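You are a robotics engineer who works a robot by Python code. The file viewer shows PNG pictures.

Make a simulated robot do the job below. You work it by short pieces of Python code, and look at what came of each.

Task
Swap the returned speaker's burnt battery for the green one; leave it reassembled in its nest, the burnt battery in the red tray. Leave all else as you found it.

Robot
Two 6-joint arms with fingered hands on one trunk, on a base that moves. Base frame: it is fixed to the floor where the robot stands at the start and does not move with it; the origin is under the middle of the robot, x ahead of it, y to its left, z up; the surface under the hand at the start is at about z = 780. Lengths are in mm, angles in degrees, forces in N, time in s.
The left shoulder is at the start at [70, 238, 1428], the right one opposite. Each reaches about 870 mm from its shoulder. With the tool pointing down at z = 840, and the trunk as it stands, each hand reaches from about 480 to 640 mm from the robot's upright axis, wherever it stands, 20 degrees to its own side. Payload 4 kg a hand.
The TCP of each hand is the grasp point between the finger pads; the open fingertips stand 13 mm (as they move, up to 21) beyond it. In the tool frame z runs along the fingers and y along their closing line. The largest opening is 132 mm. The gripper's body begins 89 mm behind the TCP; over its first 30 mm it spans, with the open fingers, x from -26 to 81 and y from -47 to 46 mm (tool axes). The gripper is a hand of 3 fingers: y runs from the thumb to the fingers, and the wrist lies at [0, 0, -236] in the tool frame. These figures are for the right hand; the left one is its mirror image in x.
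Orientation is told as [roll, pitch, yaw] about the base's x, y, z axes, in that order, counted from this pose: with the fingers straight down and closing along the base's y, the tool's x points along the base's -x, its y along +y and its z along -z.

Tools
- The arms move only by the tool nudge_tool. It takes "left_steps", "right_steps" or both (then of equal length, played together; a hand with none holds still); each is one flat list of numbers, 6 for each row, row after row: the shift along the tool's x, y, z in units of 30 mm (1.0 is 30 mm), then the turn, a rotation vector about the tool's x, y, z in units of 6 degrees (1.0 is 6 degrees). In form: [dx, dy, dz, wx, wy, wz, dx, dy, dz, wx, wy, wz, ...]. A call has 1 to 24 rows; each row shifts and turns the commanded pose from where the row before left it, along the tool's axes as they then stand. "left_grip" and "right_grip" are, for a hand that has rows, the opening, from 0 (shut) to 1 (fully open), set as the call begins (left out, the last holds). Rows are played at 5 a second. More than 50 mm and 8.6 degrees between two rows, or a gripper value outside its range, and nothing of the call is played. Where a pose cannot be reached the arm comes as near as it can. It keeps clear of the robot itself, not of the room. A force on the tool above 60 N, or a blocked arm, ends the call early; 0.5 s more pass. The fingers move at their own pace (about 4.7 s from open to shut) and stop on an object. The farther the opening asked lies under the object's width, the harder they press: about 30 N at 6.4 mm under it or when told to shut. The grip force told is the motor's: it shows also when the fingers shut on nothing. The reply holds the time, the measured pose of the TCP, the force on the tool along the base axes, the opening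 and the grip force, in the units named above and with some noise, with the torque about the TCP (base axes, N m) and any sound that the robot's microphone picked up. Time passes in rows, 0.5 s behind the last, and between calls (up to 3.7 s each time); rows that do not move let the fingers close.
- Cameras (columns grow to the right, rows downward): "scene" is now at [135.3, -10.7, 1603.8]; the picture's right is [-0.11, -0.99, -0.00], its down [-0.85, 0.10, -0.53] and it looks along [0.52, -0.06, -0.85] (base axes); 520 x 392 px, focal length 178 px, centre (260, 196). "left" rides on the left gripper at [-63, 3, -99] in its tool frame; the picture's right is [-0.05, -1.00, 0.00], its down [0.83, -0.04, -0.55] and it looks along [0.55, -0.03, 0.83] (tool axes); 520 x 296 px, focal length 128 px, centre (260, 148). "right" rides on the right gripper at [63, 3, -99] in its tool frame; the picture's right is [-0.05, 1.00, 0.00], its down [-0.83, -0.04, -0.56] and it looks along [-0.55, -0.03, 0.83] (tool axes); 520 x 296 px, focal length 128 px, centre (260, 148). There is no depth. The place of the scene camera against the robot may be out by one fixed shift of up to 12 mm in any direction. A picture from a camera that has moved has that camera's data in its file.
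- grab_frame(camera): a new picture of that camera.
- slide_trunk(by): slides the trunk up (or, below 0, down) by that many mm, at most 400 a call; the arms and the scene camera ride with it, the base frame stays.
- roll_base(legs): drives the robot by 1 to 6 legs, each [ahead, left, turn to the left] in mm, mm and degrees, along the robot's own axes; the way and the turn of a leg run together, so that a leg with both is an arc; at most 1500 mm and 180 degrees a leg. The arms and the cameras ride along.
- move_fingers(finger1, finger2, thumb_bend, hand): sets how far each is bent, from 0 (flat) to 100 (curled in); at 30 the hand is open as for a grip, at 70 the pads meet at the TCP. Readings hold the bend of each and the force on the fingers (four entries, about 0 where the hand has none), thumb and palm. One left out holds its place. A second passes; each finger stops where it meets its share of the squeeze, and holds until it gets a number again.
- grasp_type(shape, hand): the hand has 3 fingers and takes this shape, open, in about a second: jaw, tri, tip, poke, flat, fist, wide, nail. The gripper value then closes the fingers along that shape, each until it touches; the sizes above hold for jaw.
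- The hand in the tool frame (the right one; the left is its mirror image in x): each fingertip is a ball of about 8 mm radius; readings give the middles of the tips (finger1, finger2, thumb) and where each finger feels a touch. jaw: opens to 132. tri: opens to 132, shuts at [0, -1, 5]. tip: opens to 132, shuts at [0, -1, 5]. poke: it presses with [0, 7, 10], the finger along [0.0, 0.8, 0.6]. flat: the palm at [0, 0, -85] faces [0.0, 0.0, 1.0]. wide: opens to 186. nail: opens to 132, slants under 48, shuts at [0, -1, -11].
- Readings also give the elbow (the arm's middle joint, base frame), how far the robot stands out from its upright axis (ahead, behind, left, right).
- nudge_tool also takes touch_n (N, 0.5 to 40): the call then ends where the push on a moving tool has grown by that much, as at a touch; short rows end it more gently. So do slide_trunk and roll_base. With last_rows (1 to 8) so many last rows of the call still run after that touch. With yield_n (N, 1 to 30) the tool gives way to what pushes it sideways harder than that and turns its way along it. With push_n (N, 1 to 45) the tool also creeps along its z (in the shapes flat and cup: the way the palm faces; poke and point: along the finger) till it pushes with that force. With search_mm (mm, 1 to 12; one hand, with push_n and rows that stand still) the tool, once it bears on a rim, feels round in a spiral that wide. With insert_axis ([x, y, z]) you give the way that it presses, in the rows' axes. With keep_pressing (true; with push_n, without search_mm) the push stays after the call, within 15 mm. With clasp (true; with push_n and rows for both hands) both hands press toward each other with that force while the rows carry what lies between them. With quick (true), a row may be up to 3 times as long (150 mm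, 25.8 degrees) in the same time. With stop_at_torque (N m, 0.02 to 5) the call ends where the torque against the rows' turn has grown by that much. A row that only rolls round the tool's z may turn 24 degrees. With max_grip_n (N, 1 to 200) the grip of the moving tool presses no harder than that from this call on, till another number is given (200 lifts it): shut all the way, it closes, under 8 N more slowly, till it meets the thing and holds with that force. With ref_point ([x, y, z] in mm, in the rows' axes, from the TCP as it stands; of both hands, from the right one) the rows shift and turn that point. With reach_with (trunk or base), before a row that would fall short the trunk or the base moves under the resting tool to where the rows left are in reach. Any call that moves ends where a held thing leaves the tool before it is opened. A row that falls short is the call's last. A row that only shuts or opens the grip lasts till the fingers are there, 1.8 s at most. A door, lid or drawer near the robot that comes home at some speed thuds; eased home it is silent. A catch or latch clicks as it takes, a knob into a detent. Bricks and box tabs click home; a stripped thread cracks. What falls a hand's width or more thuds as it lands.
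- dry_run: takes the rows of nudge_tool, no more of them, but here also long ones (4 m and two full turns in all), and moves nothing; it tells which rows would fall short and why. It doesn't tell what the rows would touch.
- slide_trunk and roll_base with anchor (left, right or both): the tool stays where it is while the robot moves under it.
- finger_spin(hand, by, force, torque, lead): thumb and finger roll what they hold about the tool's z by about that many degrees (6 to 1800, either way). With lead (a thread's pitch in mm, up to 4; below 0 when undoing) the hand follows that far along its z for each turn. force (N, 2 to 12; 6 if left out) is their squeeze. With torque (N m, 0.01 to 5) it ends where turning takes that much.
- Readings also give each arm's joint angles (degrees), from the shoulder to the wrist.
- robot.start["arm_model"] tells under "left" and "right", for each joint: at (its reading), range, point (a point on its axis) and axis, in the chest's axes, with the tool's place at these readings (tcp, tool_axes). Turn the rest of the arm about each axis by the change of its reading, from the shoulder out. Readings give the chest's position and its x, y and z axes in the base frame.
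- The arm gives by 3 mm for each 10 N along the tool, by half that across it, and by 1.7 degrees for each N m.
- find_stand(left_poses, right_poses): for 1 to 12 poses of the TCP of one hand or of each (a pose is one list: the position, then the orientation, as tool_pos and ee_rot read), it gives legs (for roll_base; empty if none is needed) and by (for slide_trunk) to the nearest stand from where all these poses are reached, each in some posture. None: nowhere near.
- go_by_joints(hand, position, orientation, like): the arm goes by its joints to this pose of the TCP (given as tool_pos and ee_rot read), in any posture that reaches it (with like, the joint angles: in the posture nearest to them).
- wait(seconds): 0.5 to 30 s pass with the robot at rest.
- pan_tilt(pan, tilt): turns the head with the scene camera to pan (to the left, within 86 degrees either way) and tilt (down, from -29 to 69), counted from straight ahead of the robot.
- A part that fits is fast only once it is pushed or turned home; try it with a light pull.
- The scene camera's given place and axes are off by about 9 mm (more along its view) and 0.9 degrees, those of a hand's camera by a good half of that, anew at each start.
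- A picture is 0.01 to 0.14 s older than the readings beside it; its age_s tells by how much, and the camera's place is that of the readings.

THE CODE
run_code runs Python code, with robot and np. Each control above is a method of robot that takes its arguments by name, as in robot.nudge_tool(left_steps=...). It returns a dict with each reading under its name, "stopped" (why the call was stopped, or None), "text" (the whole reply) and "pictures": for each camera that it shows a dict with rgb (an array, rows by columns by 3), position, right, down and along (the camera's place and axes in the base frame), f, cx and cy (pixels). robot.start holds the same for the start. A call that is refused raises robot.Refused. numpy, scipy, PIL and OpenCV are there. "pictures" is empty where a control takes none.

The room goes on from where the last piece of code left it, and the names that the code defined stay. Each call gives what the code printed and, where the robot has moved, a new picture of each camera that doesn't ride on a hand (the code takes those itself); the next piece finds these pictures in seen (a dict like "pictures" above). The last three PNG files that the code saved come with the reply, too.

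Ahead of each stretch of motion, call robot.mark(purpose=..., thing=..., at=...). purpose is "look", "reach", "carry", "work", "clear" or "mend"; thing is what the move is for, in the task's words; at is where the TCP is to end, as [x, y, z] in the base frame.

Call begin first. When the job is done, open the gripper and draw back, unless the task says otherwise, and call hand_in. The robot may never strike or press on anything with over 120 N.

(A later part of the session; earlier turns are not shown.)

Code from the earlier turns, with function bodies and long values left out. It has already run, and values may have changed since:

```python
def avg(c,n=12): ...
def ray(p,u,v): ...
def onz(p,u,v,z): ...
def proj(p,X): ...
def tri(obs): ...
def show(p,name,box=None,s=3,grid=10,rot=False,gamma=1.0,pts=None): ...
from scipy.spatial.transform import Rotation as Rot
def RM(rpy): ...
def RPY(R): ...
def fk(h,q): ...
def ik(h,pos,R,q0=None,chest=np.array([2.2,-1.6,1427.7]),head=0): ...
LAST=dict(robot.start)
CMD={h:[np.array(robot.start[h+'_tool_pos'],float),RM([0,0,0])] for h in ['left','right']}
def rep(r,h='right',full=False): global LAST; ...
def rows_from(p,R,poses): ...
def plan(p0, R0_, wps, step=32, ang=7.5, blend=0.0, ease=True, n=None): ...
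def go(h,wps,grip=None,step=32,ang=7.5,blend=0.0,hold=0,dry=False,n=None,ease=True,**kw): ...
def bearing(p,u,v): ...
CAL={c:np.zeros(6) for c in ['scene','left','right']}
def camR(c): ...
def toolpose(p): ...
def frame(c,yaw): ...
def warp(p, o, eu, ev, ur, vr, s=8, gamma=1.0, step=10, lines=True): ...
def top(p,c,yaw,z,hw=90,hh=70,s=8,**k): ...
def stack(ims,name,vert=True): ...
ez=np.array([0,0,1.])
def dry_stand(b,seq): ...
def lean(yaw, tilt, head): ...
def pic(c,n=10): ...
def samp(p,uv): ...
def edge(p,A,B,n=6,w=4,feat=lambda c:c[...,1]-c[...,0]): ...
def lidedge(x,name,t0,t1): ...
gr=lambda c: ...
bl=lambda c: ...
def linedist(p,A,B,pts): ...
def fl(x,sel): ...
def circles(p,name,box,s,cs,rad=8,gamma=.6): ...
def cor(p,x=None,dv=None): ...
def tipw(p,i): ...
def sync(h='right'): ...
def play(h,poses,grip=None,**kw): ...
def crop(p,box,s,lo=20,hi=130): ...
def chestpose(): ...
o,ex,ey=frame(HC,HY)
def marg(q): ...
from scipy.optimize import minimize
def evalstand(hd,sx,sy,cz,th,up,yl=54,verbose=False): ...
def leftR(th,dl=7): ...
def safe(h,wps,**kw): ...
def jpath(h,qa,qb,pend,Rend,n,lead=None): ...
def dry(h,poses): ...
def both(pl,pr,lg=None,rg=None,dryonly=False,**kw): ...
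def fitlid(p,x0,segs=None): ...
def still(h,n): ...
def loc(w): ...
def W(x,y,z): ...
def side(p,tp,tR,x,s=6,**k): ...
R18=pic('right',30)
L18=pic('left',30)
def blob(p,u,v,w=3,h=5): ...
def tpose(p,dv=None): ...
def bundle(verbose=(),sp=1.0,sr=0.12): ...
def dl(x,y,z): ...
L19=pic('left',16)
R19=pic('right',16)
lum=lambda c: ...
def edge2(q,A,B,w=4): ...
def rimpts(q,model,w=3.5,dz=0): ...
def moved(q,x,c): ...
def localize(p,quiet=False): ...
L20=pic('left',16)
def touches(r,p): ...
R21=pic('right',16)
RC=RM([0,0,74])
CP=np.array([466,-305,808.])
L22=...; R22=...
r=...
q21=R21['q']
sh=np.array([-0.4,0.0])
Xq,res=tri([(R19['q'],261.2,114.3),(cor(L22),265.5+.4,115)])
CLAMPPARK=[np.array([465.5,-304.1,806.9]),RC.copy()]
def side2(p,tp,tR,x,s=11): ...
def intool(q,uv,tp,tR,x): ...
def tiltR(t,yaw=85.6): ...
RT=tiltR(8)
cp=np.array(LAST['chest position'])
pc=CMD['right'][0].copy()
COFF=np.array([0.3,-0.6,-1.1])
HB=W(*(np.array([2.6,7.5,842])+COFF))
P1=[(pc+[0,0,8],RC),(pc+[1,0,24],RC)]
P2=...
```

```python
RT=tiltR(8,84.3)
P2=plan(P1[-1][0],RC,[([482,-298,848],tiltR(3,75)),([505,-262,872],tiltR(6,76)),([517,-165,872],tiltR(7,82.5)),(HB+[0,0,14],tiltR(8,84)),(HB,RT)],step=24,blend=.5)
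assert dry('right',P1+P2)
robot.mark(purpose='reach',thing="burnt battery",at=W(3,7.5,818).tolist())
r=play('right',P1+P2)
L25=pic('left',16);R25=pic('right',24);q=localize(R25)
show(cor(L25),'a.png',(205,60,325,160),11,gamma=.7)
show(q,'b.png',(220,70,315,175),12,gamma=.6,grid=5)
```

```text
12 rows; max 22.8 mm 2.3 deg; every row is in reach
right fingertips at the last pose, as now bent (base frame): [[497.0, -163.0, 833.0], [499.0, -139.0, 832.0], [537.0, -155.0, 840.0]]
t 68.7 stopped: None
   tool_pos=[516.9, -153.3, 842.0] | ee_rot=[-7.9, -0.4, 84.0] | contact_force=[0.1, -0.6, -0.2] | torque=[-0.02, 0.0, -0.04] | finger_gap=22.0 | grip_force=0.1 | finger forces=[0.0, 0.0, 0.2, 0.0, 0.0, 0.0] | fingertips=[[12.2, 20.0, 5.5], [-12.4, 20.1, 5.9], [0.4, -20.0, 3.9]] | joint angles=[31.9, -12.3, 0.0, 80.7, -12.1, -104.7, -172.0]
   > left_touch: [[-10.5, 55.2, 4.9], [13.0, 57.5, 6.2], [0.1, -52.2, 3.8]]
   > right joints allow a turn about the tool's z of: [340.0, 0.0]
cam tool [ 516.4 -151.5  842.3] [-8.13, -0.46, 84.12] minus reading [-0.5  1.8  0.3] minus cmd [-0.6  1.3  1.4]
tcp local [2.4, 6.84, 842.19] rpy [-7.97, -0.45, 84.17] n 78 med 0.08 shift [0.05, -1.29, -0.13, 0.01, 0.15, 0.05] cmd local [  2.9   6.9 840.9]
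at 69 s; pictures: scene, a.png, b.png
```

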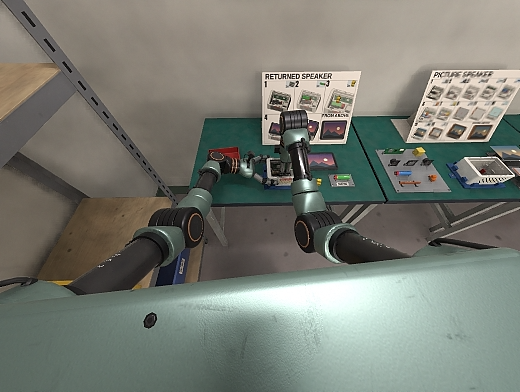

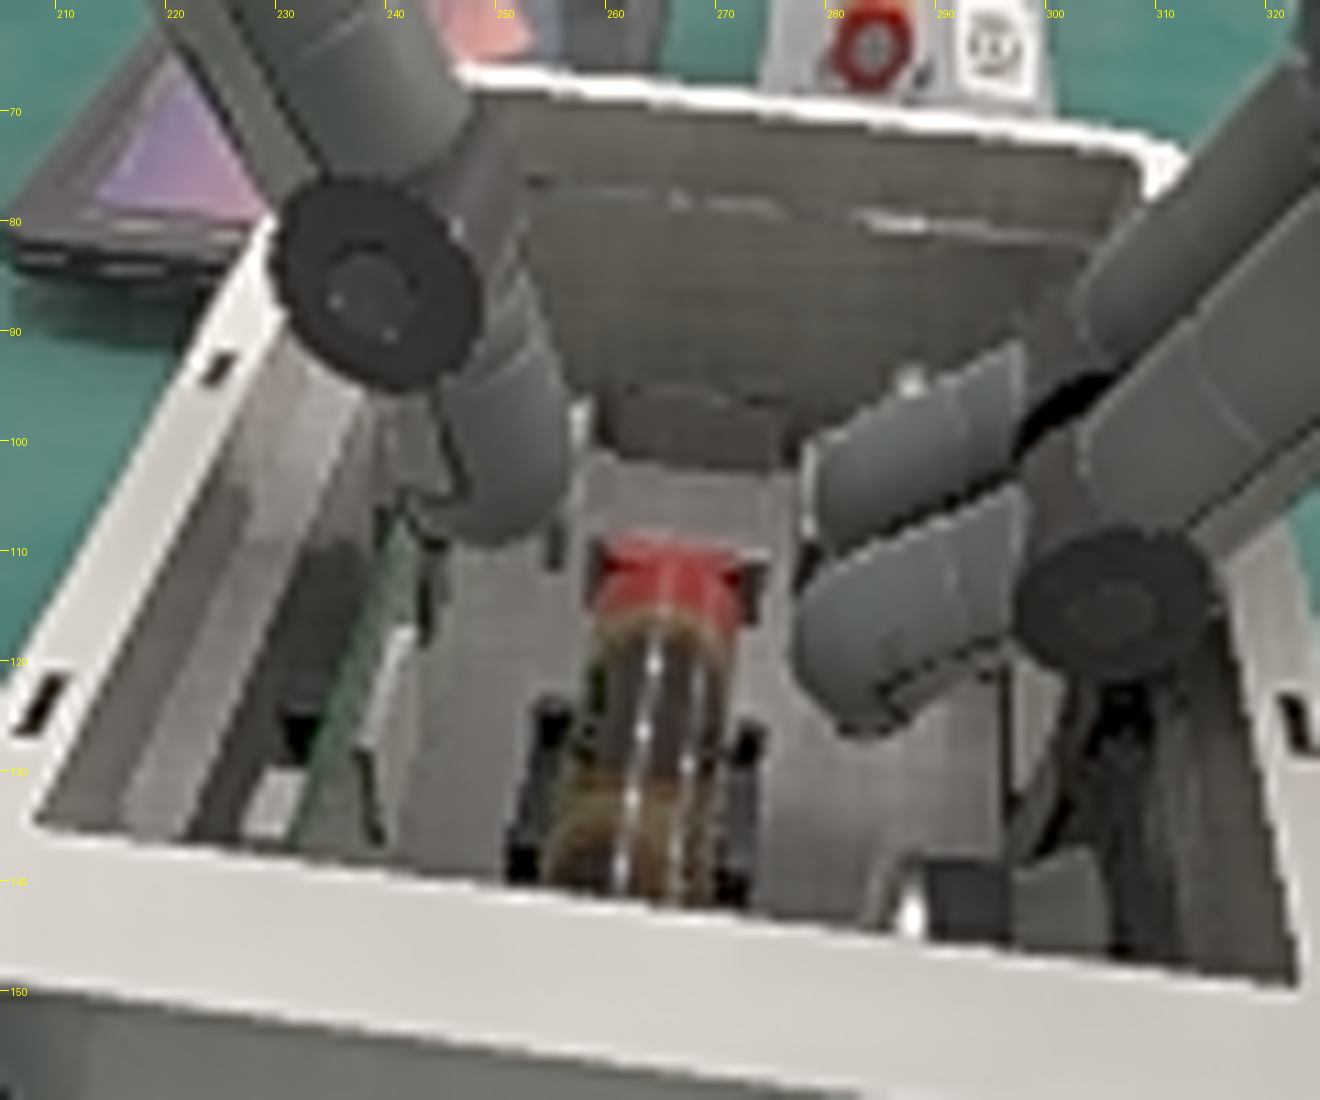

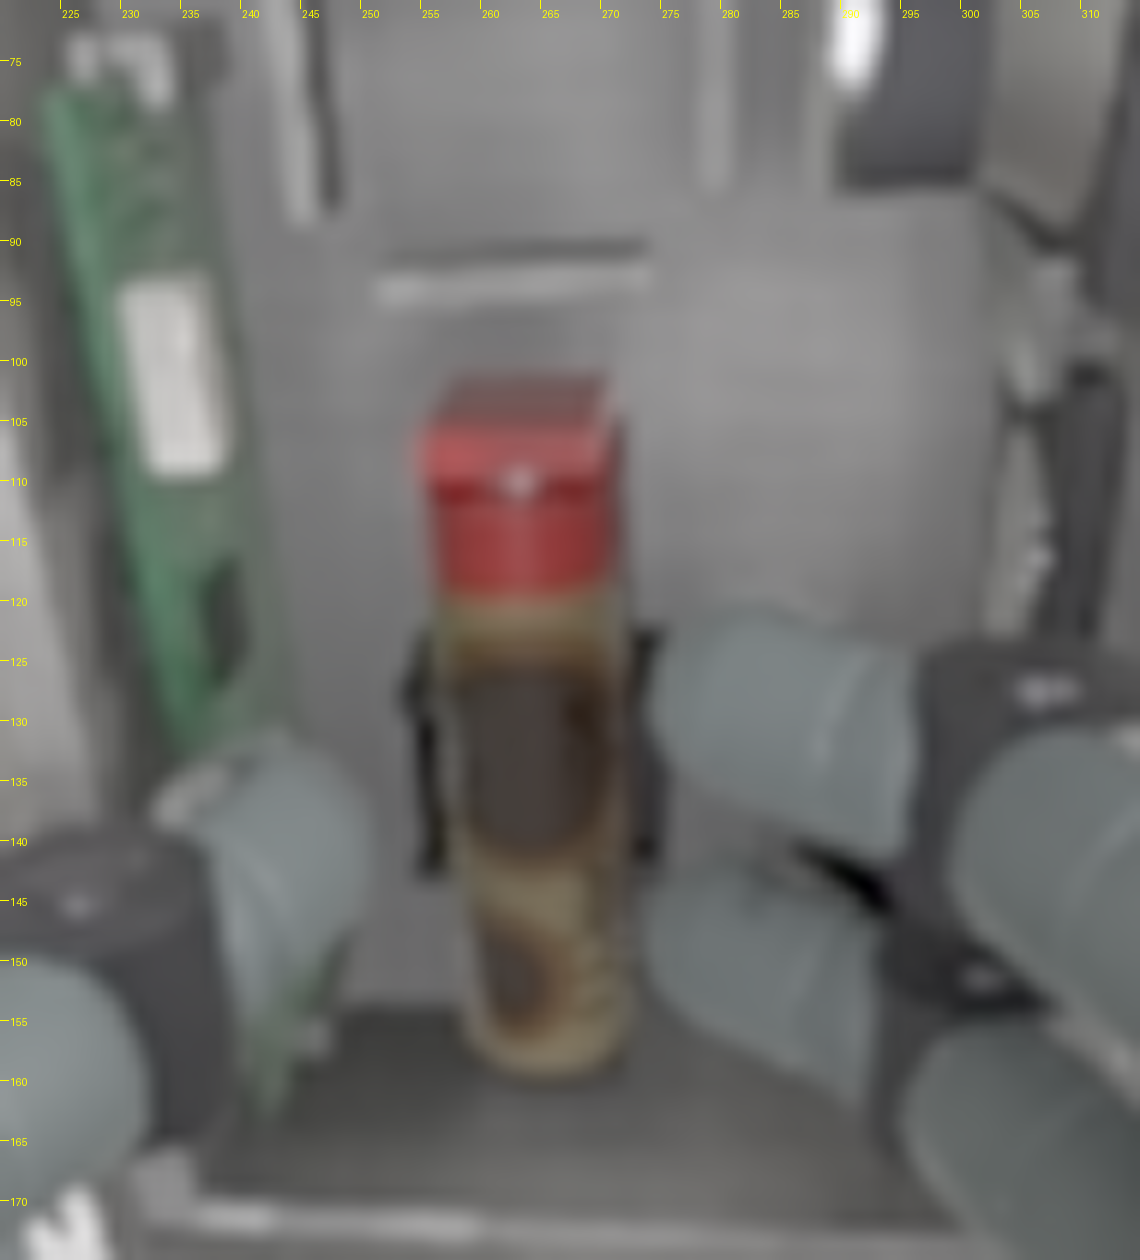

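```python
def warpq(q,o_,eu,ev,ur,vr,s=8,**k):
    p=dict(q);p['cam']='none';p['dv']=np.zeros(6);CAL['none']=np.zeros(6);return warp(p,o_,eu,ev,ur,vr,s,**k)
ims=[warpq(q_,W(0,0,z),ey,ex,(65,-30),(40,-20),11,gamma=.6,step=5) for q_,z in [(R25['q'],808),(R25['q'],816.7)]]
stack(ims,'a.png')
ims=[warpq(q_,W(0,0,z),ey,ex,(65,-30),(40,-20),11,gamma=.6,step=5) for q_,z in [(R19['q'],808),(cor(L22),807)]]
stack(ims,'b.png')
show(cor(R22),'c.png',(165,0,285,100),11,gamma=.8,grid=5)
```

```text
at 69 s; pictures: a.png, b.png, c.png
```

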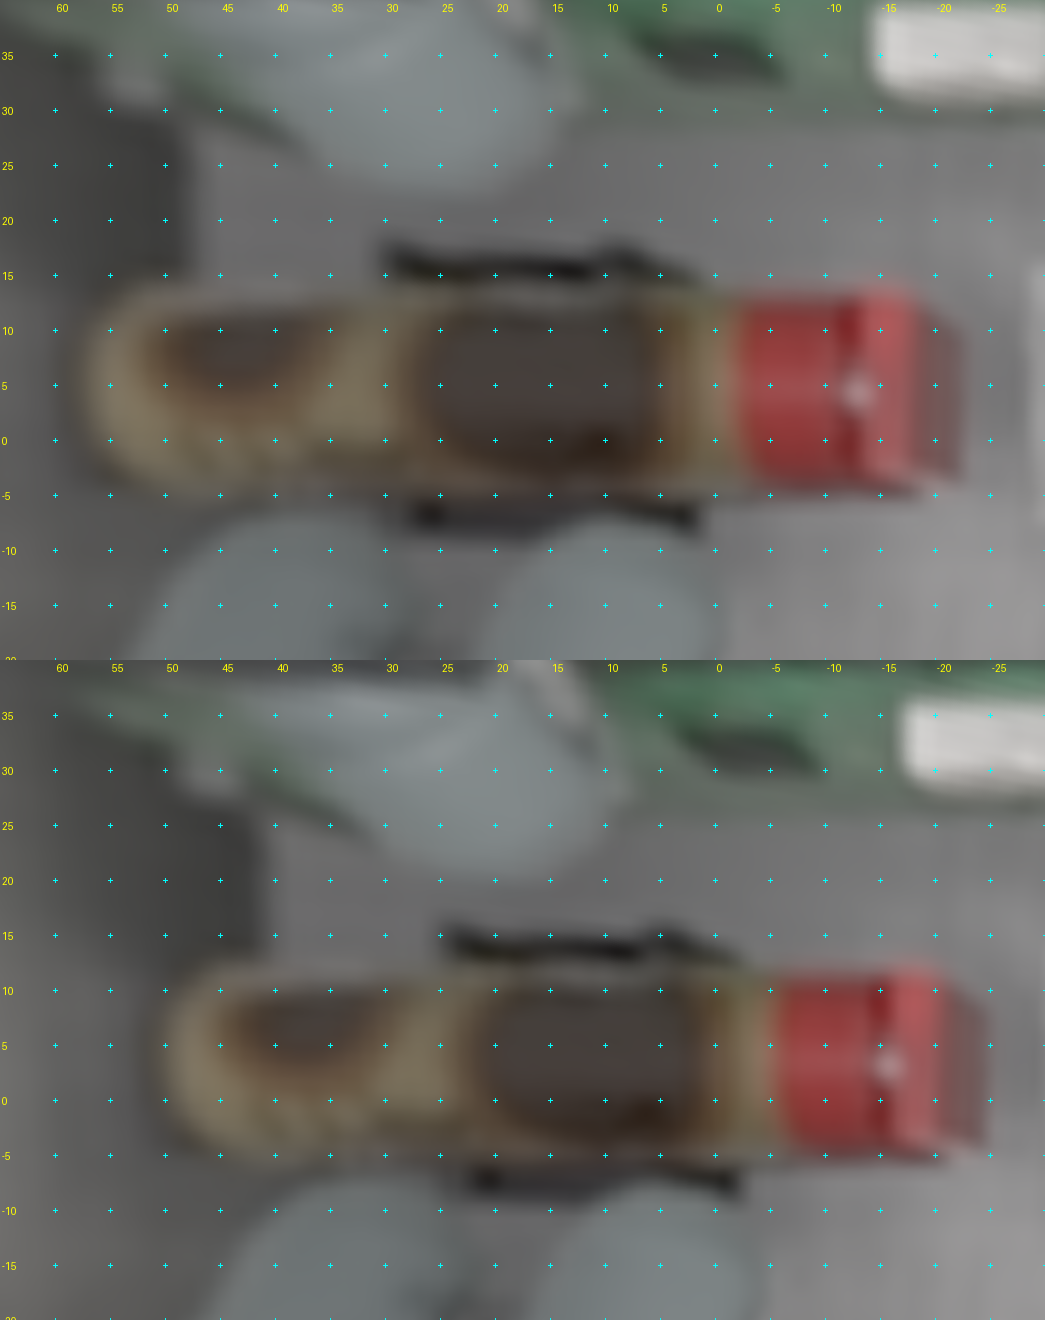

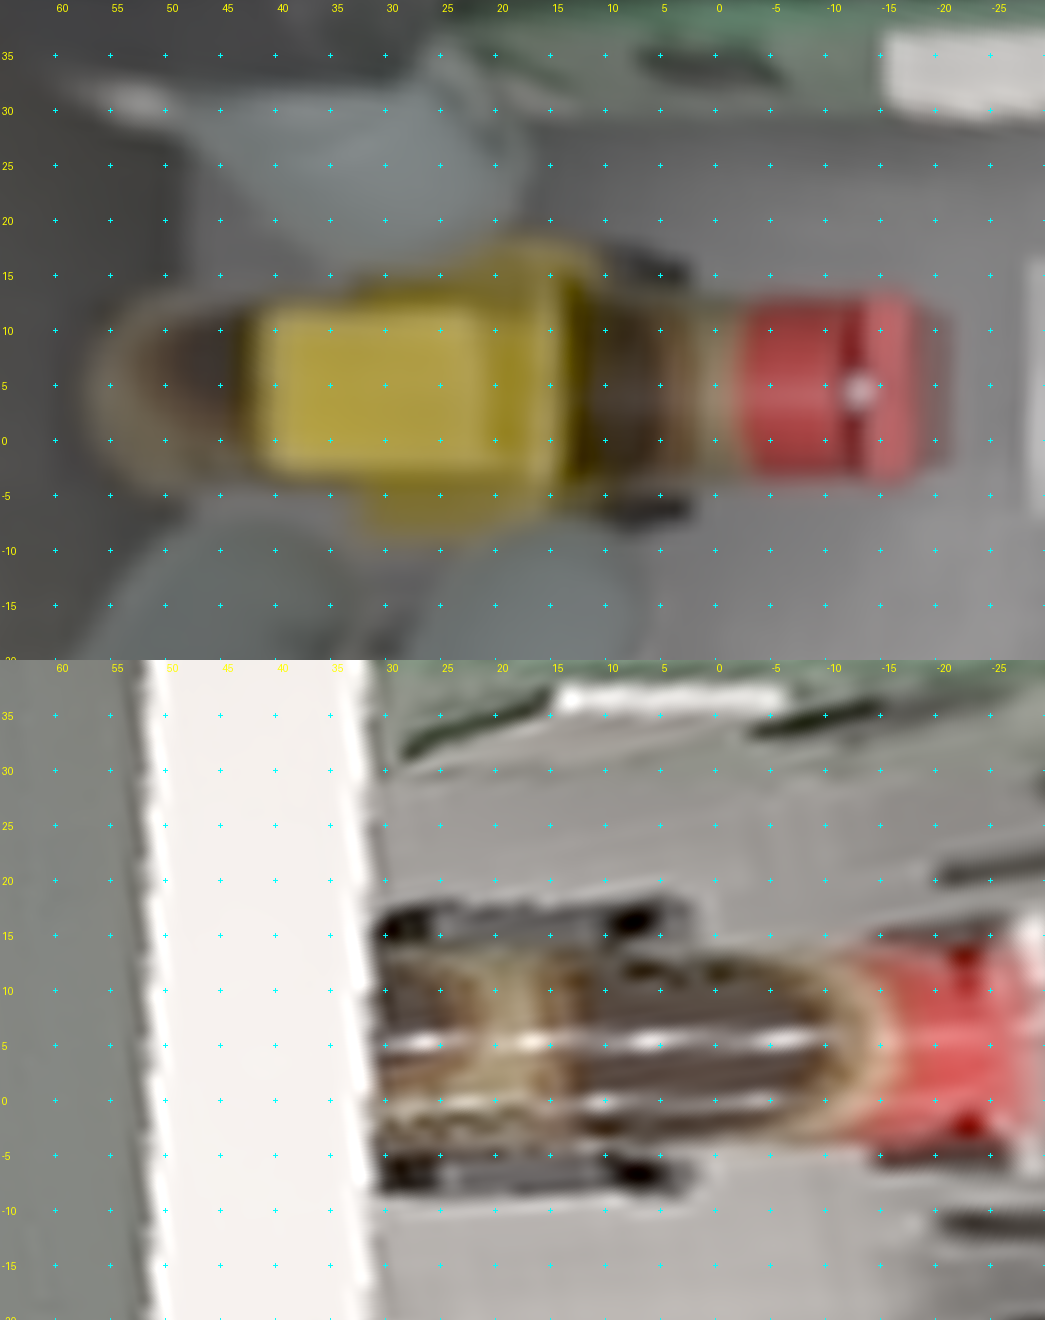

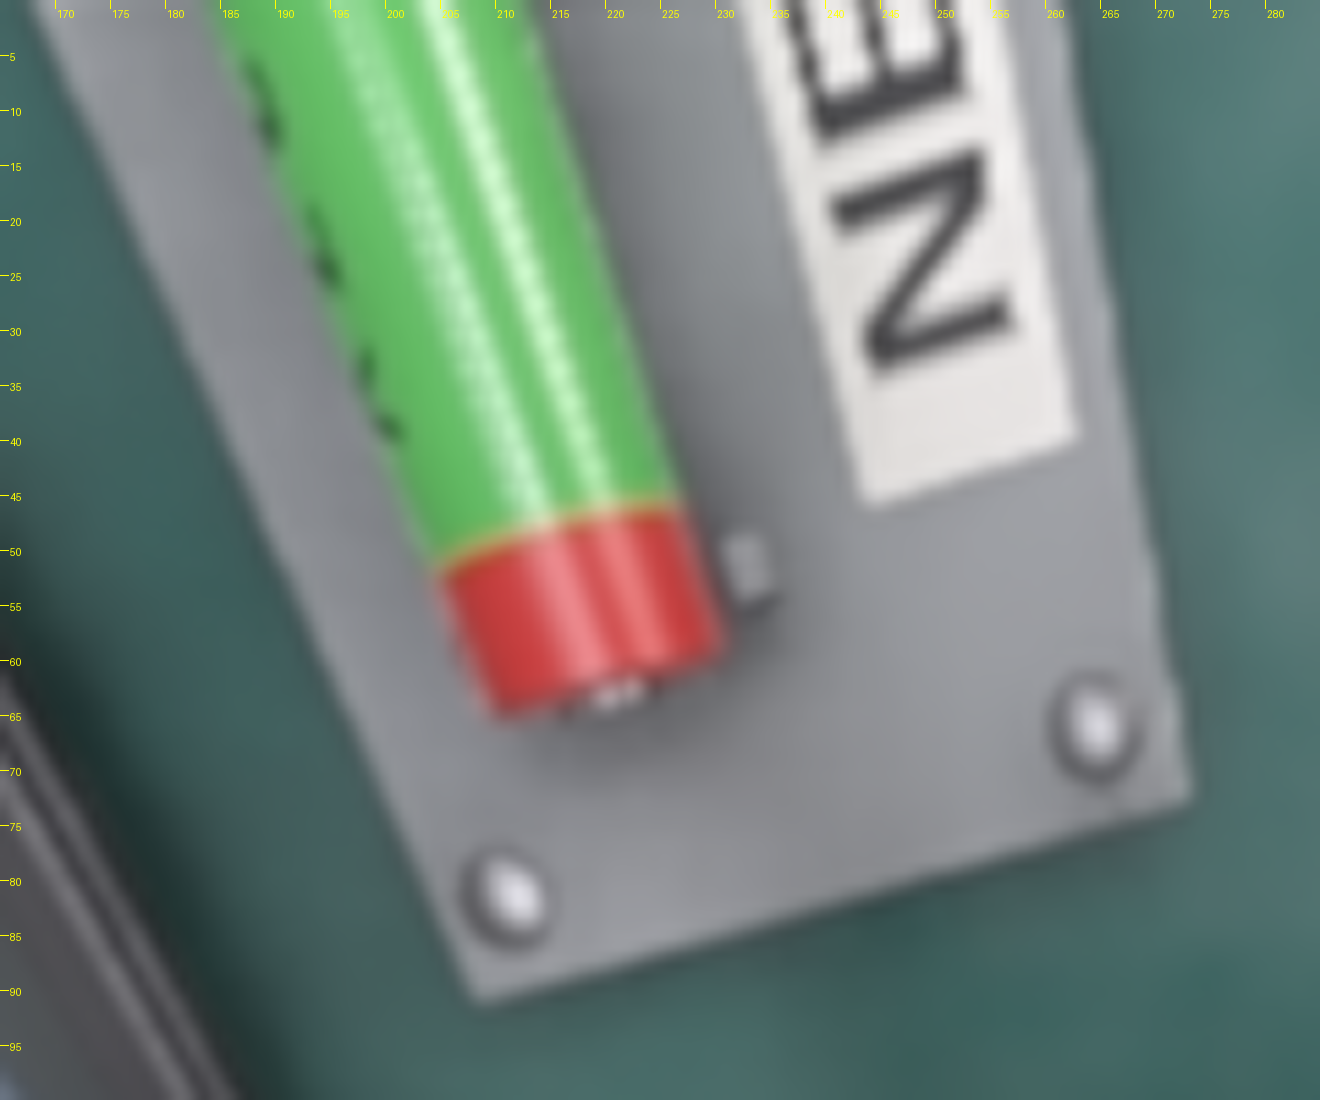

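```python
q18=cor(R18);ql=cor(L18)
for nm,a,b in [('post',(301.2,77.8),(300,104)),('post inner corner',(299,83.5),(298.7,106.3)),('disc top',(299.8,97),(301.4,119)),('magnet',(287.2,55),(288,97)),('frame corner',(311.3,25.5),(301.3,87.5))]:
    Xq,res=tri([(q18,*a),(ql,*b)]);print(nm,loc(Xq),res)
print('left post',loc(onz(ql,301,129.5,820)),'left magnet',loc(onz(ql,286,138,820)))
ims=[warpq(q_,W(0,0,z),ey,ex,(65,-70),(-10,-55),9,gamma=.6,step=5) for q_,z in [(q18,823),(R19['q'],823),(cor(L22),823)]]
stack(ims,'a.png')
BOX=[(32.3,34,-48.5,52,790,828,'pcb'),(30,33,12,30.4,808,822.5,'shield'),(26.3,33,-34.4,-19.8,818,825.3,'conn'),(-54,-45.9,-75,75,790,843,'rimN'),(-50,-42.5,-75,75,790,831.9,'ledgeN'),(46.8,55,-75,75,790,843,'rimF'),(41,50,-75,75,790,831.9,'ledgeF'),
(-45,-38,-65,56,790,829,'frame'),(-40,-34.5,-28,24,790,821,'disc'),(-40,-19,-62,-38,790,826,'drvR'),(-40,-19,32,56,790,826,'drvL'),
(-8.6,-4.9,7.4,28.4,790,810.3,'clipN'),(13.7,17.4,7.4,28.4,790,810.3,'clipF'),(-4.9,13.7,-21,-16.3,790,815.5,'red'),(-50,50,-75,75,780,796,'floor'),(-54,54,-75,-68.7,790,843,'rimR'),(-54,54,59,75,790,843,'rimL')]
LO=np.array([[b[0],b[2],b[4]] for b in BOX]);HI=np.array([[b[1],b[3],b[5]] for b in BOX])
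def fchain(y,x):
    d=y-17.2;return np.array([[x,y,5.3],[x,33.3+.67*d,-11.7-.2*d],[x,42.7+.5*d,-44.6-.25*d]])
def tchain(y):
    d=y-18;return np.array([[0,-y,4.3],[0,-27.3-.9*d,-15.8-.15*d],[0,-46-.55*d,-43.5-.3*d]])
ts=np.linspace(0,1,7)[:,None]
def dens(c): return np.r_[c[0]+(c[1]-c[0])*ts,c[1]+(c[2]-c[1])*ts[1:]]
def Rloc(tilt,pitch,yaw): return Rot.from_euler('zyx',[yaw,-tilt,pitch],degrees=True).as_matrix()@RM([0,0,90])
def clear(P,r):
    d=np.maximum(LO[None]-P[:,None],P[:,None]-HI[None]);return (np.linalg.norm(np.maximum(d,0),axis=2)+np.minimum(d.max(2),0)).min(0)-r
AX=np.array([4.4,807.7])
def model(v,yaw):
    p=v[:3];R=Rloc(v[3],v[4],yaw)
    B=p+fchain(v[5],12)@R.T;A_=p+fchain(v[6],-12)@R.T;T_=p+tchain(v[7])@R.T
    return B,A_,T_
def rad(c): return np.hypot(c[0]-AX[0],c[2]-AX[1])
def elev(c): return np.degrees(np.arcsin((c[2]-AX[1])/rad(c)))
def solve(pitch,yaw,y=None,skip=()):
    use=[i for i,b in enumerate(BOX) if b[6] not in skip]
    def cons(v):
        B,A_,T_=model(v,yaw);return np.r_[clear(dens(B),7.3)[use],clear(dens(A_),7.3)[use],clear(dens(T_),8.6)[use],rad(A_[0])-16.3,B[0][1]+11.5]
    def eq(v):
        B,A_,T_=model(v,yaw);return np.r_[rad(B[0])-16.3,rad(T_[0])-17.6,v[4]-pitch,v[7]-v[5]-.8,v[6]-v[5]]
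    def obj(v):
        B,A_,T_=model(v,yaw);return (elev(B[0])+elev(T_[0]))/2+(0.002*(v[1]-8)**2)
    s=minimize(obj,[3,3,822,6,pitch,15,15,16],constraints=[dict(type='ineq',fun=cons),dict(type='eq',fun=eq)],method='SLSQP',options=dict(maxiter=200))
    v=s.x;B,A_,T_=model(v,yaw)
    act=[n+':'+BOX[i][6] for n,c,r_ in(('B',B,7.3),('A',A_,7.3),('T',T_,8.6)) for i in use if clear(dens(c),r_)[i]<.3]
    Rw=np.c_[ex,ey,ez]@Rloc(v[3],v[4],yaw);q,e=ik('right',W(*v[:3]),Rw,[32,-10,0,78,-10,-100,-168],cp,0.1)
    print('pitch',pitch,'yaw',yaw,s.success,v,'elev B,A,T %.0f %.0f %.0f'%(elev(B[0]),elev(A_[0]),elev(T_[0])),'y',np.array([B[0][1],A_[0][1],T_[0][1]]),'Agap %.1f'%(rad(A_[0])-16.3),act,'q7 %.0f e %.0f'%(q[6],e));return v
print(np.round(Rloc(8,20,0)[:,2],2).tolist())
solve(0,0,skip=('clipN','clipF'))
for pitch,yaw in [(0,0),(10,-4),(15,-6),(20,-8),(25,-10),(30,-10),(15,-19),(25,-19),(35,-19)]: solve(pitch,yaw)
```

```text
post [-37.9 -28.  822.5] [array([0.1, 0. ]), array([-0.1,  0. ])]
post inner corner [-36.1 -22.8 822.4] [array([-0.,  0.]), array([0., 0.])]
disc top [-40.9  -7.4 815.1] [array([0.1, 0. ]), array([-0.1,  0. ])]
magnet [-22.8 -47.8 818.4] [array([0.1, 0. ]), array([-0.1,  0. ])]
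frame corner [-40.9 -66.9 824.2] [array([0.3, 0. ]), array([-0.2,  0. ])]
left post [-37.8  16.5 820. ] left magnet [-21.2  32.1 820. ]
[0.14, 0.34, -0.93]
pitch 0 yaw 0 True [  3.2   0.7 819.8   6.1   0.   14.9  14.9  15.7] elev B,A,T 19 19 33 y [-11.3  12.7   0.7] Agap 0.0 ['B:frame', 'A:frame', 'T:pcb'] q7 -172 e 3
pitch 0 yaw 0 True [  2.6   3.2 826.    5.6   0.    9.8   9.8  10.6] elev B,A,T 48 48 59 y [-8.8 15.2  3.2] Agap 0.0 [] q7 -172 e 2
pitch 10 yaw -4 True [  3.6   4.1 821.4   3.7  10.   14.1  14.1  14.9] elev B,A,T 20 36 35 y [-5.7 17.9  3.6] Agap 0.5 ['A:clipN', 'T:pcb', 'T:clipF'] q7 -167 e 0
pitch 15 yaw -6 True [  3.6   4.1 821.2   4.5  15.   14.2  14.2  15. ] elev B,A,T 16 40 35 y [-4.3 18.7  3.4] Agap 0.8 ['B:frame', 'T:pcb', 'T:clipF'] q7 -164 e 0
pitch 20 yaw -8 True [  3.8   4.6 821.7   4.3  20.   13.9  13.9  14.7] elev B,A,T 16 46 36 y [-2.5 19.7  3.8] Agap 1.5 ['B:frame', 'T:pcb', 'T:clipF'] q7 -161 e 0
pitch 25 yaw -10 True [  3.9   5.1 822.2   4.3  25.   13.7  13.7  14.5] elev B,A,T 17 52 37 y [-0.7 20.6  4.2] Agap 2.5 ['B:frame', 'T:pcb', 'T:clipF'] q7 -159 e 0
pitch 30 yaw -10 True [  3.8   6.  822.8   3.9  30.   13.5  13.5  14.3] elev B,A,T 17 56 39 y [ 1.  21.3  5.5] Agap 4.1 ['B:frame', 'B:clipN', 'T:pcb', 'T:clipF'] q7 -160 e 0
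pitch 15 yaw -19 True [  6.1   8.  824.2  -0.3  15.   11.7  11.7  12.5] elev B,A,T 36 71 40 y [ 2.1 24.   5.2] Agap 0.0 ['T:pcb'] q7 -151 e 0
pitch 25 yaw -19 True [  4.9   4.  821.8   6.9  25.   13.7  13.7  14.5] elev B,A,T 16 62 34 y [ 0.9 21.1  0.9] Agap 0.7 ['B:frame', 'B:clipN', 'T:pcb'] q7 -150 e 0
pitch 35 yaw -19 True [  4.7   2.6 823.    7.   35.   13.3  13.3  14.1] elev B,A,T 19 68 37 y [ 1.1 19.1  0.4] Agap 4.3 ['B:frame', 'B:clipN', 'T:pcb'] q7 -151 e 0
at 69 s; pictures: a.png
```

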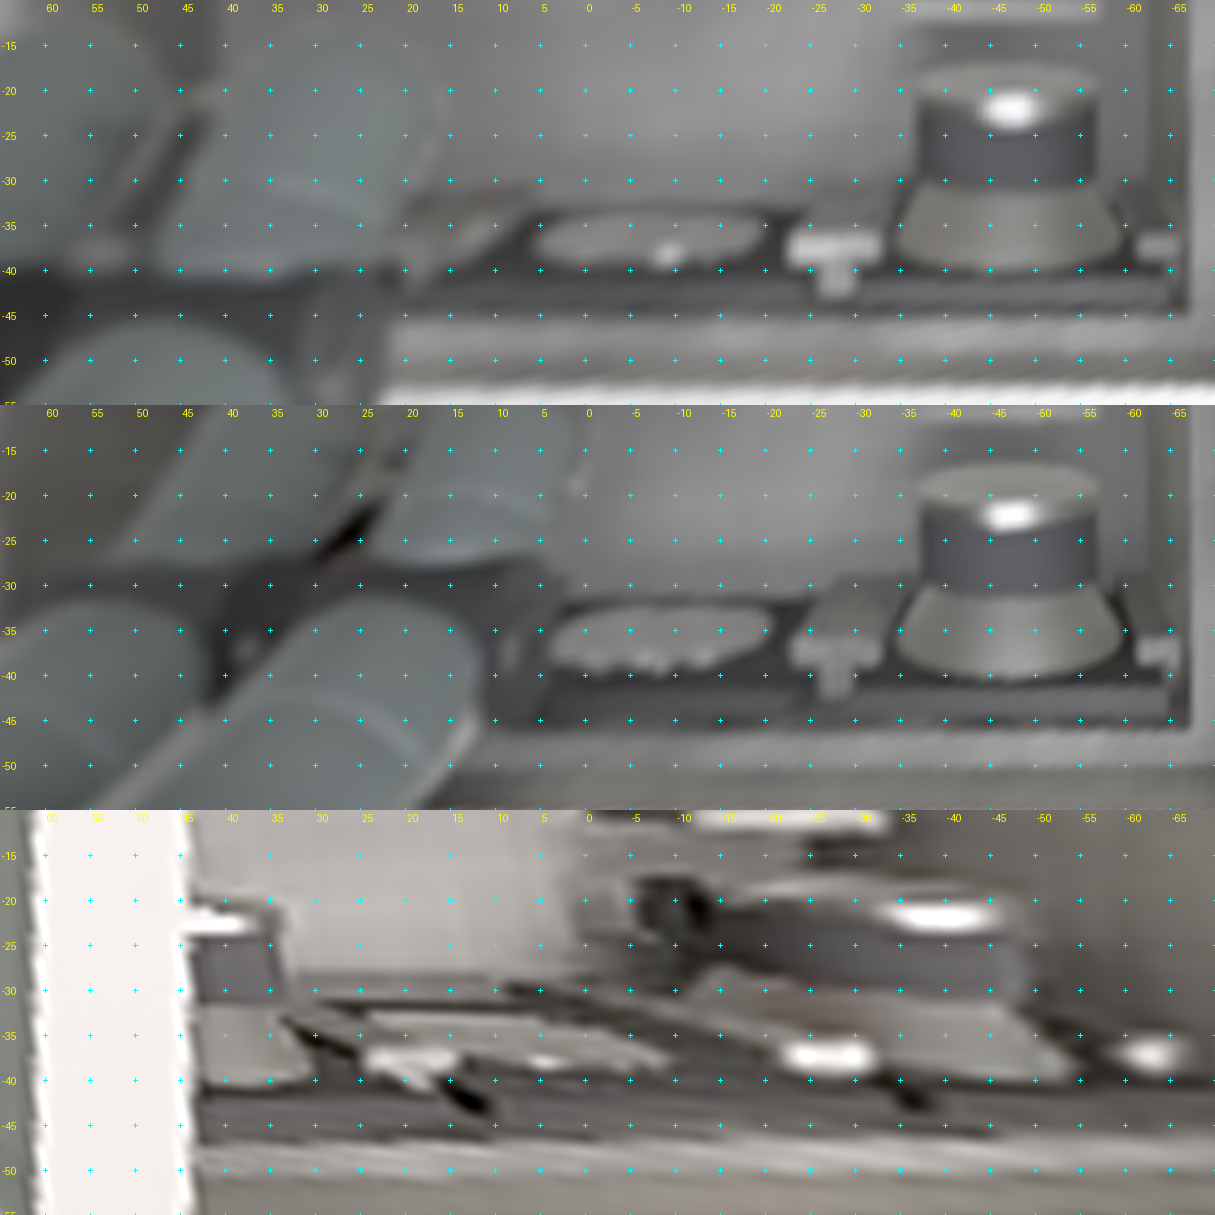

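```python
BOX=[b for b in BOX if b[6] not in('frame','disc','drvR','drvL')]+[(-45,-40.9,-65,56,790,824.2,'frame'),(-41,-36,-33,-22,790,822.5,'postR'),(-41,-36,14,25,790,822.5,'postL'),(-41,-20,-58,-36,790,820,'drvR'),(-41,-20,32,56,790,820,'drvL')]
LO=np.array([[b[0],b[2],b[4]] for b in BOX]);HI=np.array([[b[1],b[3],b[5]] for b in BOX])
def solve(pitch,yaw,skip=(),free=False,v0=None):
    use=[i for i,b in enumerate(BOX) if b[6] not in skip]
    def cons(v):
        B,A_,T_=model(v,yaw);return np.r_[clear(dens(B),7.3)[use],clear(dens(A_),7.3)[use],clear(dens(T_),8.6)[use],rad(A_[0])-16.3,B[0][1]+10,v[5:]-9]
    def eq(v):
        B,A_,T_=model(v,yaw);return np.r_[rad(B[0])-16.3,rad(T_[0])-17.6,v[4]-pitch,[] if free else [v[7]-v[5]-.8,v[6]-v[5]]]
    def obj(v):
        B,A_,T_=model(v,yaw);return (elev(B[0])+elev(T_[0]))/2+(0.01*(v[1]-8)**2)
    best=None
    for y0,t0 in [(2,7),(0,4),(4,10)]:
        s=minimize(obj,[3,y0,820,t0,pitch,15,15,16],constraints=[dict(type='ineq',fun=cons),dict(type='eq',fun=eq)],method='SLSQP',options=dict(maxiter=200))
        if s.success and(best is None or s.fun<best.fun): best=s
    s=best or s;v=s.x;B,A_,T_=model(v,yaw)
    act=[n+':'+BOX[i][6] for n,c,r_ in(('B',B,7.3),('A',A_,7.3),('T',T_,8.6)) for i in use if clear(dens(c),r_)[i]<.3]
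    Rw=np.c_[ex,ey,ez]@Rloc(v[3],v[4],yaw);q,e=ik('right',W(*v[:3]),Rw,[32,-10,0,78,-10,-100,-168],cp,0.1)
    print('p',pitch,'yaw',yaw,s.success,v,'elev B,A,T %.0f %.0f %.0f'%(elev(B[0]),elev(A_[0]),elev(T_[0])),'y',np.array([B[0][1],A_[0][1],T_[0][1]]),'Agap %.1f'%(rad(A_[0])-16.3),act,'q7 %.0f e %.0f'%(q[6],e));return v
solve(0,-1,skip=('clipN','clipF'))
for pitch,yaw in [(8,-1),(12,-1),(16,-1),(20,-1),(25,-1),(12,-10),(18,-10),(24,-10),(12,-19),(18,-19),(25,-19)]: solve(pitch,yaw)
print('free')
for pitch,yaw in [(0,-19),(12,-1),(20,-1),(12,-10),(20,-10),(12,-19),(20,-19),(20,-28)]: solve(pitch,yaw,free=True)
```

```text
p 0 yaw -1 False [  1.2   8.  826.9  11.5   0.    9.    9.    9.9] elev B,A,T 47 49 67 y [-3.8 20.2  7.8] Agap -0.0 [] q7 -172 e 3
p 8 yaw -1 True [  3.5   3.7 821.6   2.8   8.   14.2  14.2  15. ] elev B,A,T 23 34 36 y [-7.1 16.7  3.9] Agap 1.2 ['A:clipN', 'T:pcb', 'T:clipF'] q7 -170 e 0
p 12 yaw -1 True [  3.1   3.  820.9   4.2  12.   14.6  14.6  15.4] elev B,A,T 16 32 35 y [-7.2 16.3  3.4] Agap 1.7 ['A:clipN', 'T:pcb', 'T:clipF'] q7 -169 e 0
p 16 yaw -1 True [  2.9   2.4 820.2   5.5  16.   15.   15.   15.8] elev B,A,T 10 31 34 y [-7.  16.   2.9] Agap 2.0 ['B:rimN', 'A:clipN', 'T:pcb', 'T:clipF'] q7 -169 e 0
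p 20 yaw -1 True [  2.9   2.4 820.3   5.5  20.   15.   15.   15.8] elev B,A,T 8 34 34 y [-6.4 16.2  3.1] Agap 2.6 ['B:rimN', 'T:pcb', 'T:clipF'] q7 -168 e 0
p 25 yaw -1 True [  2.8   2.6 820.7   4.8  25.   14.8  14.8  15.6] elev B,A,T 8 38 35 y [-5.3 16.4  3.6] Agap 3.7 ['B:rimN', 'T:pcb', 'T:clipF'] q7 -168 e 0
p 12 yaw -10 True [  4.7   6.7 822.9   1.4  12.   12.9  12.9  13.7] elev B,A,T 28 51 38 y [-1.5 21.6  5.2] Agap -0.0 ['T:pcb', 'T:clipF'] q7 -160 e 0
p 18 yaw -10 True [  3.9   4.5 820.8   6.1  18.   14.2  14.2  15. ] elev B,A,T 13 44 33 y [-2.2 20.1  2.9] Agap -0.0 ['T:pcb', 'T:clipF'] q7 -160 e 0
p 24 yaw -10 True [  3.8   4.4 821.1   6.1  24.   14.2  14.2  15. ] elev B,A,T 11 48 34 y [-1.3 20.1  3.1] Agap 1.4 ['B:rimN', 'T:pcb', 'T:clipF'] q7 -159 e 0
p 12 yaw -19 True [  7.    8.  825.3  -3.7  12.   10.3  10.3  11.1] elev B,A,T 46 77 43 y [ 1.1 23.4  5.5] Agap -0.0 ['T:pcb'] q7 -151 e 0
p 18 yaw -19 True [  5.5   7.2 823.2   2.6  18.   12.6  12.6  13.4] elev B,A,T 27 66 37 y [ 2.2 23.7  4.2] Agap -0.0 ['B:clipN', 'T:pcb', 'T:clipF'] q7 -151 e 0
p 25 yaw -19 True [  4.8   3.6 821.1   8.2  25.   14.1  14.1  14.9] elev B,A,T 13 60 32 y [ 0.8 20.9  0.2] Agap 0.1 ['B:rimN', 'B:clipN', 'T:pcb'] q7 -150 e 0
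free
p 0 yaw -19 True [ 10.8   0.  818.6  11.1   0.   21.4  34.    9. ] elev B,A,T 4 1 28 y [-4.4 22.4 -2.9] Agap 4.0 ['B:rimN', 'A:clipN', 'A:postL', 'A:drvL', 'T:pcb'] q7 -154 e 0
p 12 yaw -1 True [  9.8   1.8 819.4  10.2  12.   22.8  27.2   9. ] elev B,A,T 1 13 31 y [-7.6 16.1  2.2] Agap 4.3 ['B:rimN', 'A:rimN', 'A:clipN', 'A:postL', 'T:pcb', 'T:clipF'] q7 -170 e 0
p 20 yaw -1 True [  5.5   2.2 820.    6.9  20.   17.9  15.   13.2] elev B,A,T 5 37 34 y [-6.2 16.1  2.9] Agap -0.0 ['B:rimN', 'A:clipN', 'T:pcb', 'T:clipF'] q7 -168 e 0
p 12 yaw -10 True [ -0.7   5.4 820.6   4.5  12.    9.   10.5  20. ] elev B,A,T 17 37 33 y [-3.4 20.   2.6] Agap -0.0 ['A:clipN', 'T:pcb', 'T:clipF'] q7 -160 e 0
p 20 yaw -10 True [  9.5   3.1 820.2   9.6  20.   20.8  21.6   9.4] elev B,A,T 4 37 32 y [-1.6 20.6  2.5] Agap -0.0 ['B:rimN', 'A:clipN', 'T:pcb', 'T:clipF'] q7 -159 e 0
p 12 yaw -19 True [  0.6   7.8 820.4   5.7  12.    9.   14.4  19.7] elev B,A,T 16 37 31 y [ 0.9 24.7  2. ] Agap -0.0 ['B:clipN', 'A:clipN', 'T:pcb', 'T:clipF'] q7 -151 e 0
p 20 yaw -19 True [ 10.4   1.7 820.   11.2  20.   21.   25.2   9. ] elev B,A,T 5 40 30 y [ 0.9 23.2 -0.1] Agap 0.0 ['B:rimN', 'B:clipN', 'T:pcb'] q7 -150 e 0
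p 20 yaw -28 True [  1.2   4.3 820.4   8.5  20.    9.   20.7  21. ] elev B,A,T 13 41 27 y [ 0.8 25.8 -4.5] Agap 3.5 ['B:rimN', 'B:clipN', 'T:pcb', 'T:conn'] q7 -141 e 0
at 69 s; pictures: none, as the robot has not moved
```

```python
PITCH,YW=20,-7
vb=solve(PITCH,YW)
LW=np.c_[ex,ey,ez]
RBAT=LW@Rloc(vb[3],PITCH,YW)
CMD['right'][1]=Rot.from_matrix(R25['tR2']).as_matrix();CMD['right'][0]=R25['tp2'].copy()
P=plan(*CMD['right'],[(W(vb[0],vb[1],828),RBAT)],n=7)
assert dry('right',P)
robot.mark(purpose='reach',thing="burnt battery",at=W(*vb[:3]).tolist())
r=play('right',P,grip=14.5/132)
R26=pic('right',12);q=localize(R26);touches(r,R26)
CMD['right'][1]=Rot.from_matrix(R26['tR2']).as_matrix();CMD['right'][0]=R26['tp2'].copy()
r=play('right',[(W(vb[0],vb[1],z),RBAT) for z in [825,823,821.7,820.7,819.7,818.7,817.7,816.7]],touch_n=4)
L27=pic('left',16);R27=pic('right',16);q=localize(R27);touches(r,R27);print(r['right_bend'])
show(cor(L27),'a.png',(205,60,325,160),11,gamma=.7)
show(q,'b.png',(190,80,330,200),9,gamma=.6,grid=5)
```

```text
p 20 yaw -7 True [  3.5   3.8 820.6   6.   20.   14.4  14.4  15.2] elev B,A,T 10 41 34 y [-3.4 18.9  3. ] Agap 1.1 ['B:rimN', 'T:pcb', 'T:clipF'] q7 -162 e 0
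7 rows; max 2.4 mm 3.6 deg; every row is in reach
right fingertips at the last pose, as now bent (base frame): [[497.0, -161.0, 817.0], [502.0, -139.0, 824.0], [538.0, -160.0, 824.0]]
t 70.5 stopped: None
   tool_pos=[518.2, -156.3, 827.9] | ee_rot=[-3.5, -20.5, 77.9] | contact_force=[0.6, -0.9, 0.8] | torque=[0.03, 0.04, 0.01] | finger_gap=14.1 | grip_force=0.0 | finger forces=[0.3, 0.0, 0.1, 0.0, 0.0, 0.0] | fingertips=[[12.1, 15.2, 5.0], [-11.9, 14.8, 6.3], [1.0, -16.0, 3.9]] | joint angles=[30.4, -0.5, 0.0, 79.7, 19.0, -101.1, -161.8]
   > left_touch: [[-11.2, 55.6, 5.0], [13.1, 57.7, 5.3], [0.2, -52.0, 4.8]]
   > right joints allow a turn about the tool's z of: [330.0, -10.0]
cam tool [ 517.2 -155.   828.4] [-3.6, -20.47, 77.92] minus reading [-1.   1.3  0.5] minus cmd [-0.2  0.9  0.4]
tcp local [3.8, 3.38, 827.95] rpy [-3.62, -20.47, 77.85] n 56 med 0.09 shift [0.4, -1.36, -0.49, -0.0, -0.03, -0.08] cmd local [  3.5   3.8 828. ]
t 71.6 stopped: stopped in row 3 (right hand): the force on the tool changed by as much as was asked; the commanded pose now lies on the row's line, as far along as the tool got
   tool_pos=[517.5, -155.6, 824.5] | ee_rot=[-3.5, -20.4, 77.9] | contact_force=[1.7, 0.4, 1.7] | torque=[-0.05, 0.07, 0.05] | finger_gap=12.6 | grip_force=0.1 | finger forces=[2.8, 0.1, 0.0, 0.0, 1.7, 0.0] | fingertips=[[11.5, 14.7, 5.1], [-11.9, 14.8, 6.3], [-0.6, -14.7, 4.0]] | joint angles=[30.4, -0.5, 0.0, 79.1, 18.9, -100.6, -162.1]
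   > left_touch: [[-11.4, 54.3, 5.4], [13.2, 56.8, 6.1], [0.0, -53.2, 5.5]]
   > right_touch: [[12.9, 46.5, -27.2], -, [0.1, -28.9, -1.5]]
   > right joints allow a turn about the tool's z of: [330.0, -10.0]
   > stopped in row 3 (right hand): the force on the tool changed by as much as was asked; the commanded pose now lies on the row's line, as far along as the tool got
sync [ 518.  -155.3  825.5] [-3.71, -20.41, 78.07]
cam tool [ 518.  -155.3  825.5] [-3.71, -20.41, 78.07] minus reading [0.5 0.3 1. ] minus cmd [ 0. -0. -0.]
tcp local [4.23, 3.71, 824.66] rpy [-3.69, -20.52, 78.06] n 58 med 0.09 shift [0.01, -0.72, -0.79, 0.11, -0.01, -0.01] cmd local [  4.2   4.4 825.5]
  touch local [-46.1 -10.6 842.8]
  touch local [ 32.6  -1.2 827.8]
[66.0, 65.0, 66.0]
at 72 s; pictures: scene, a.png, b.png
```

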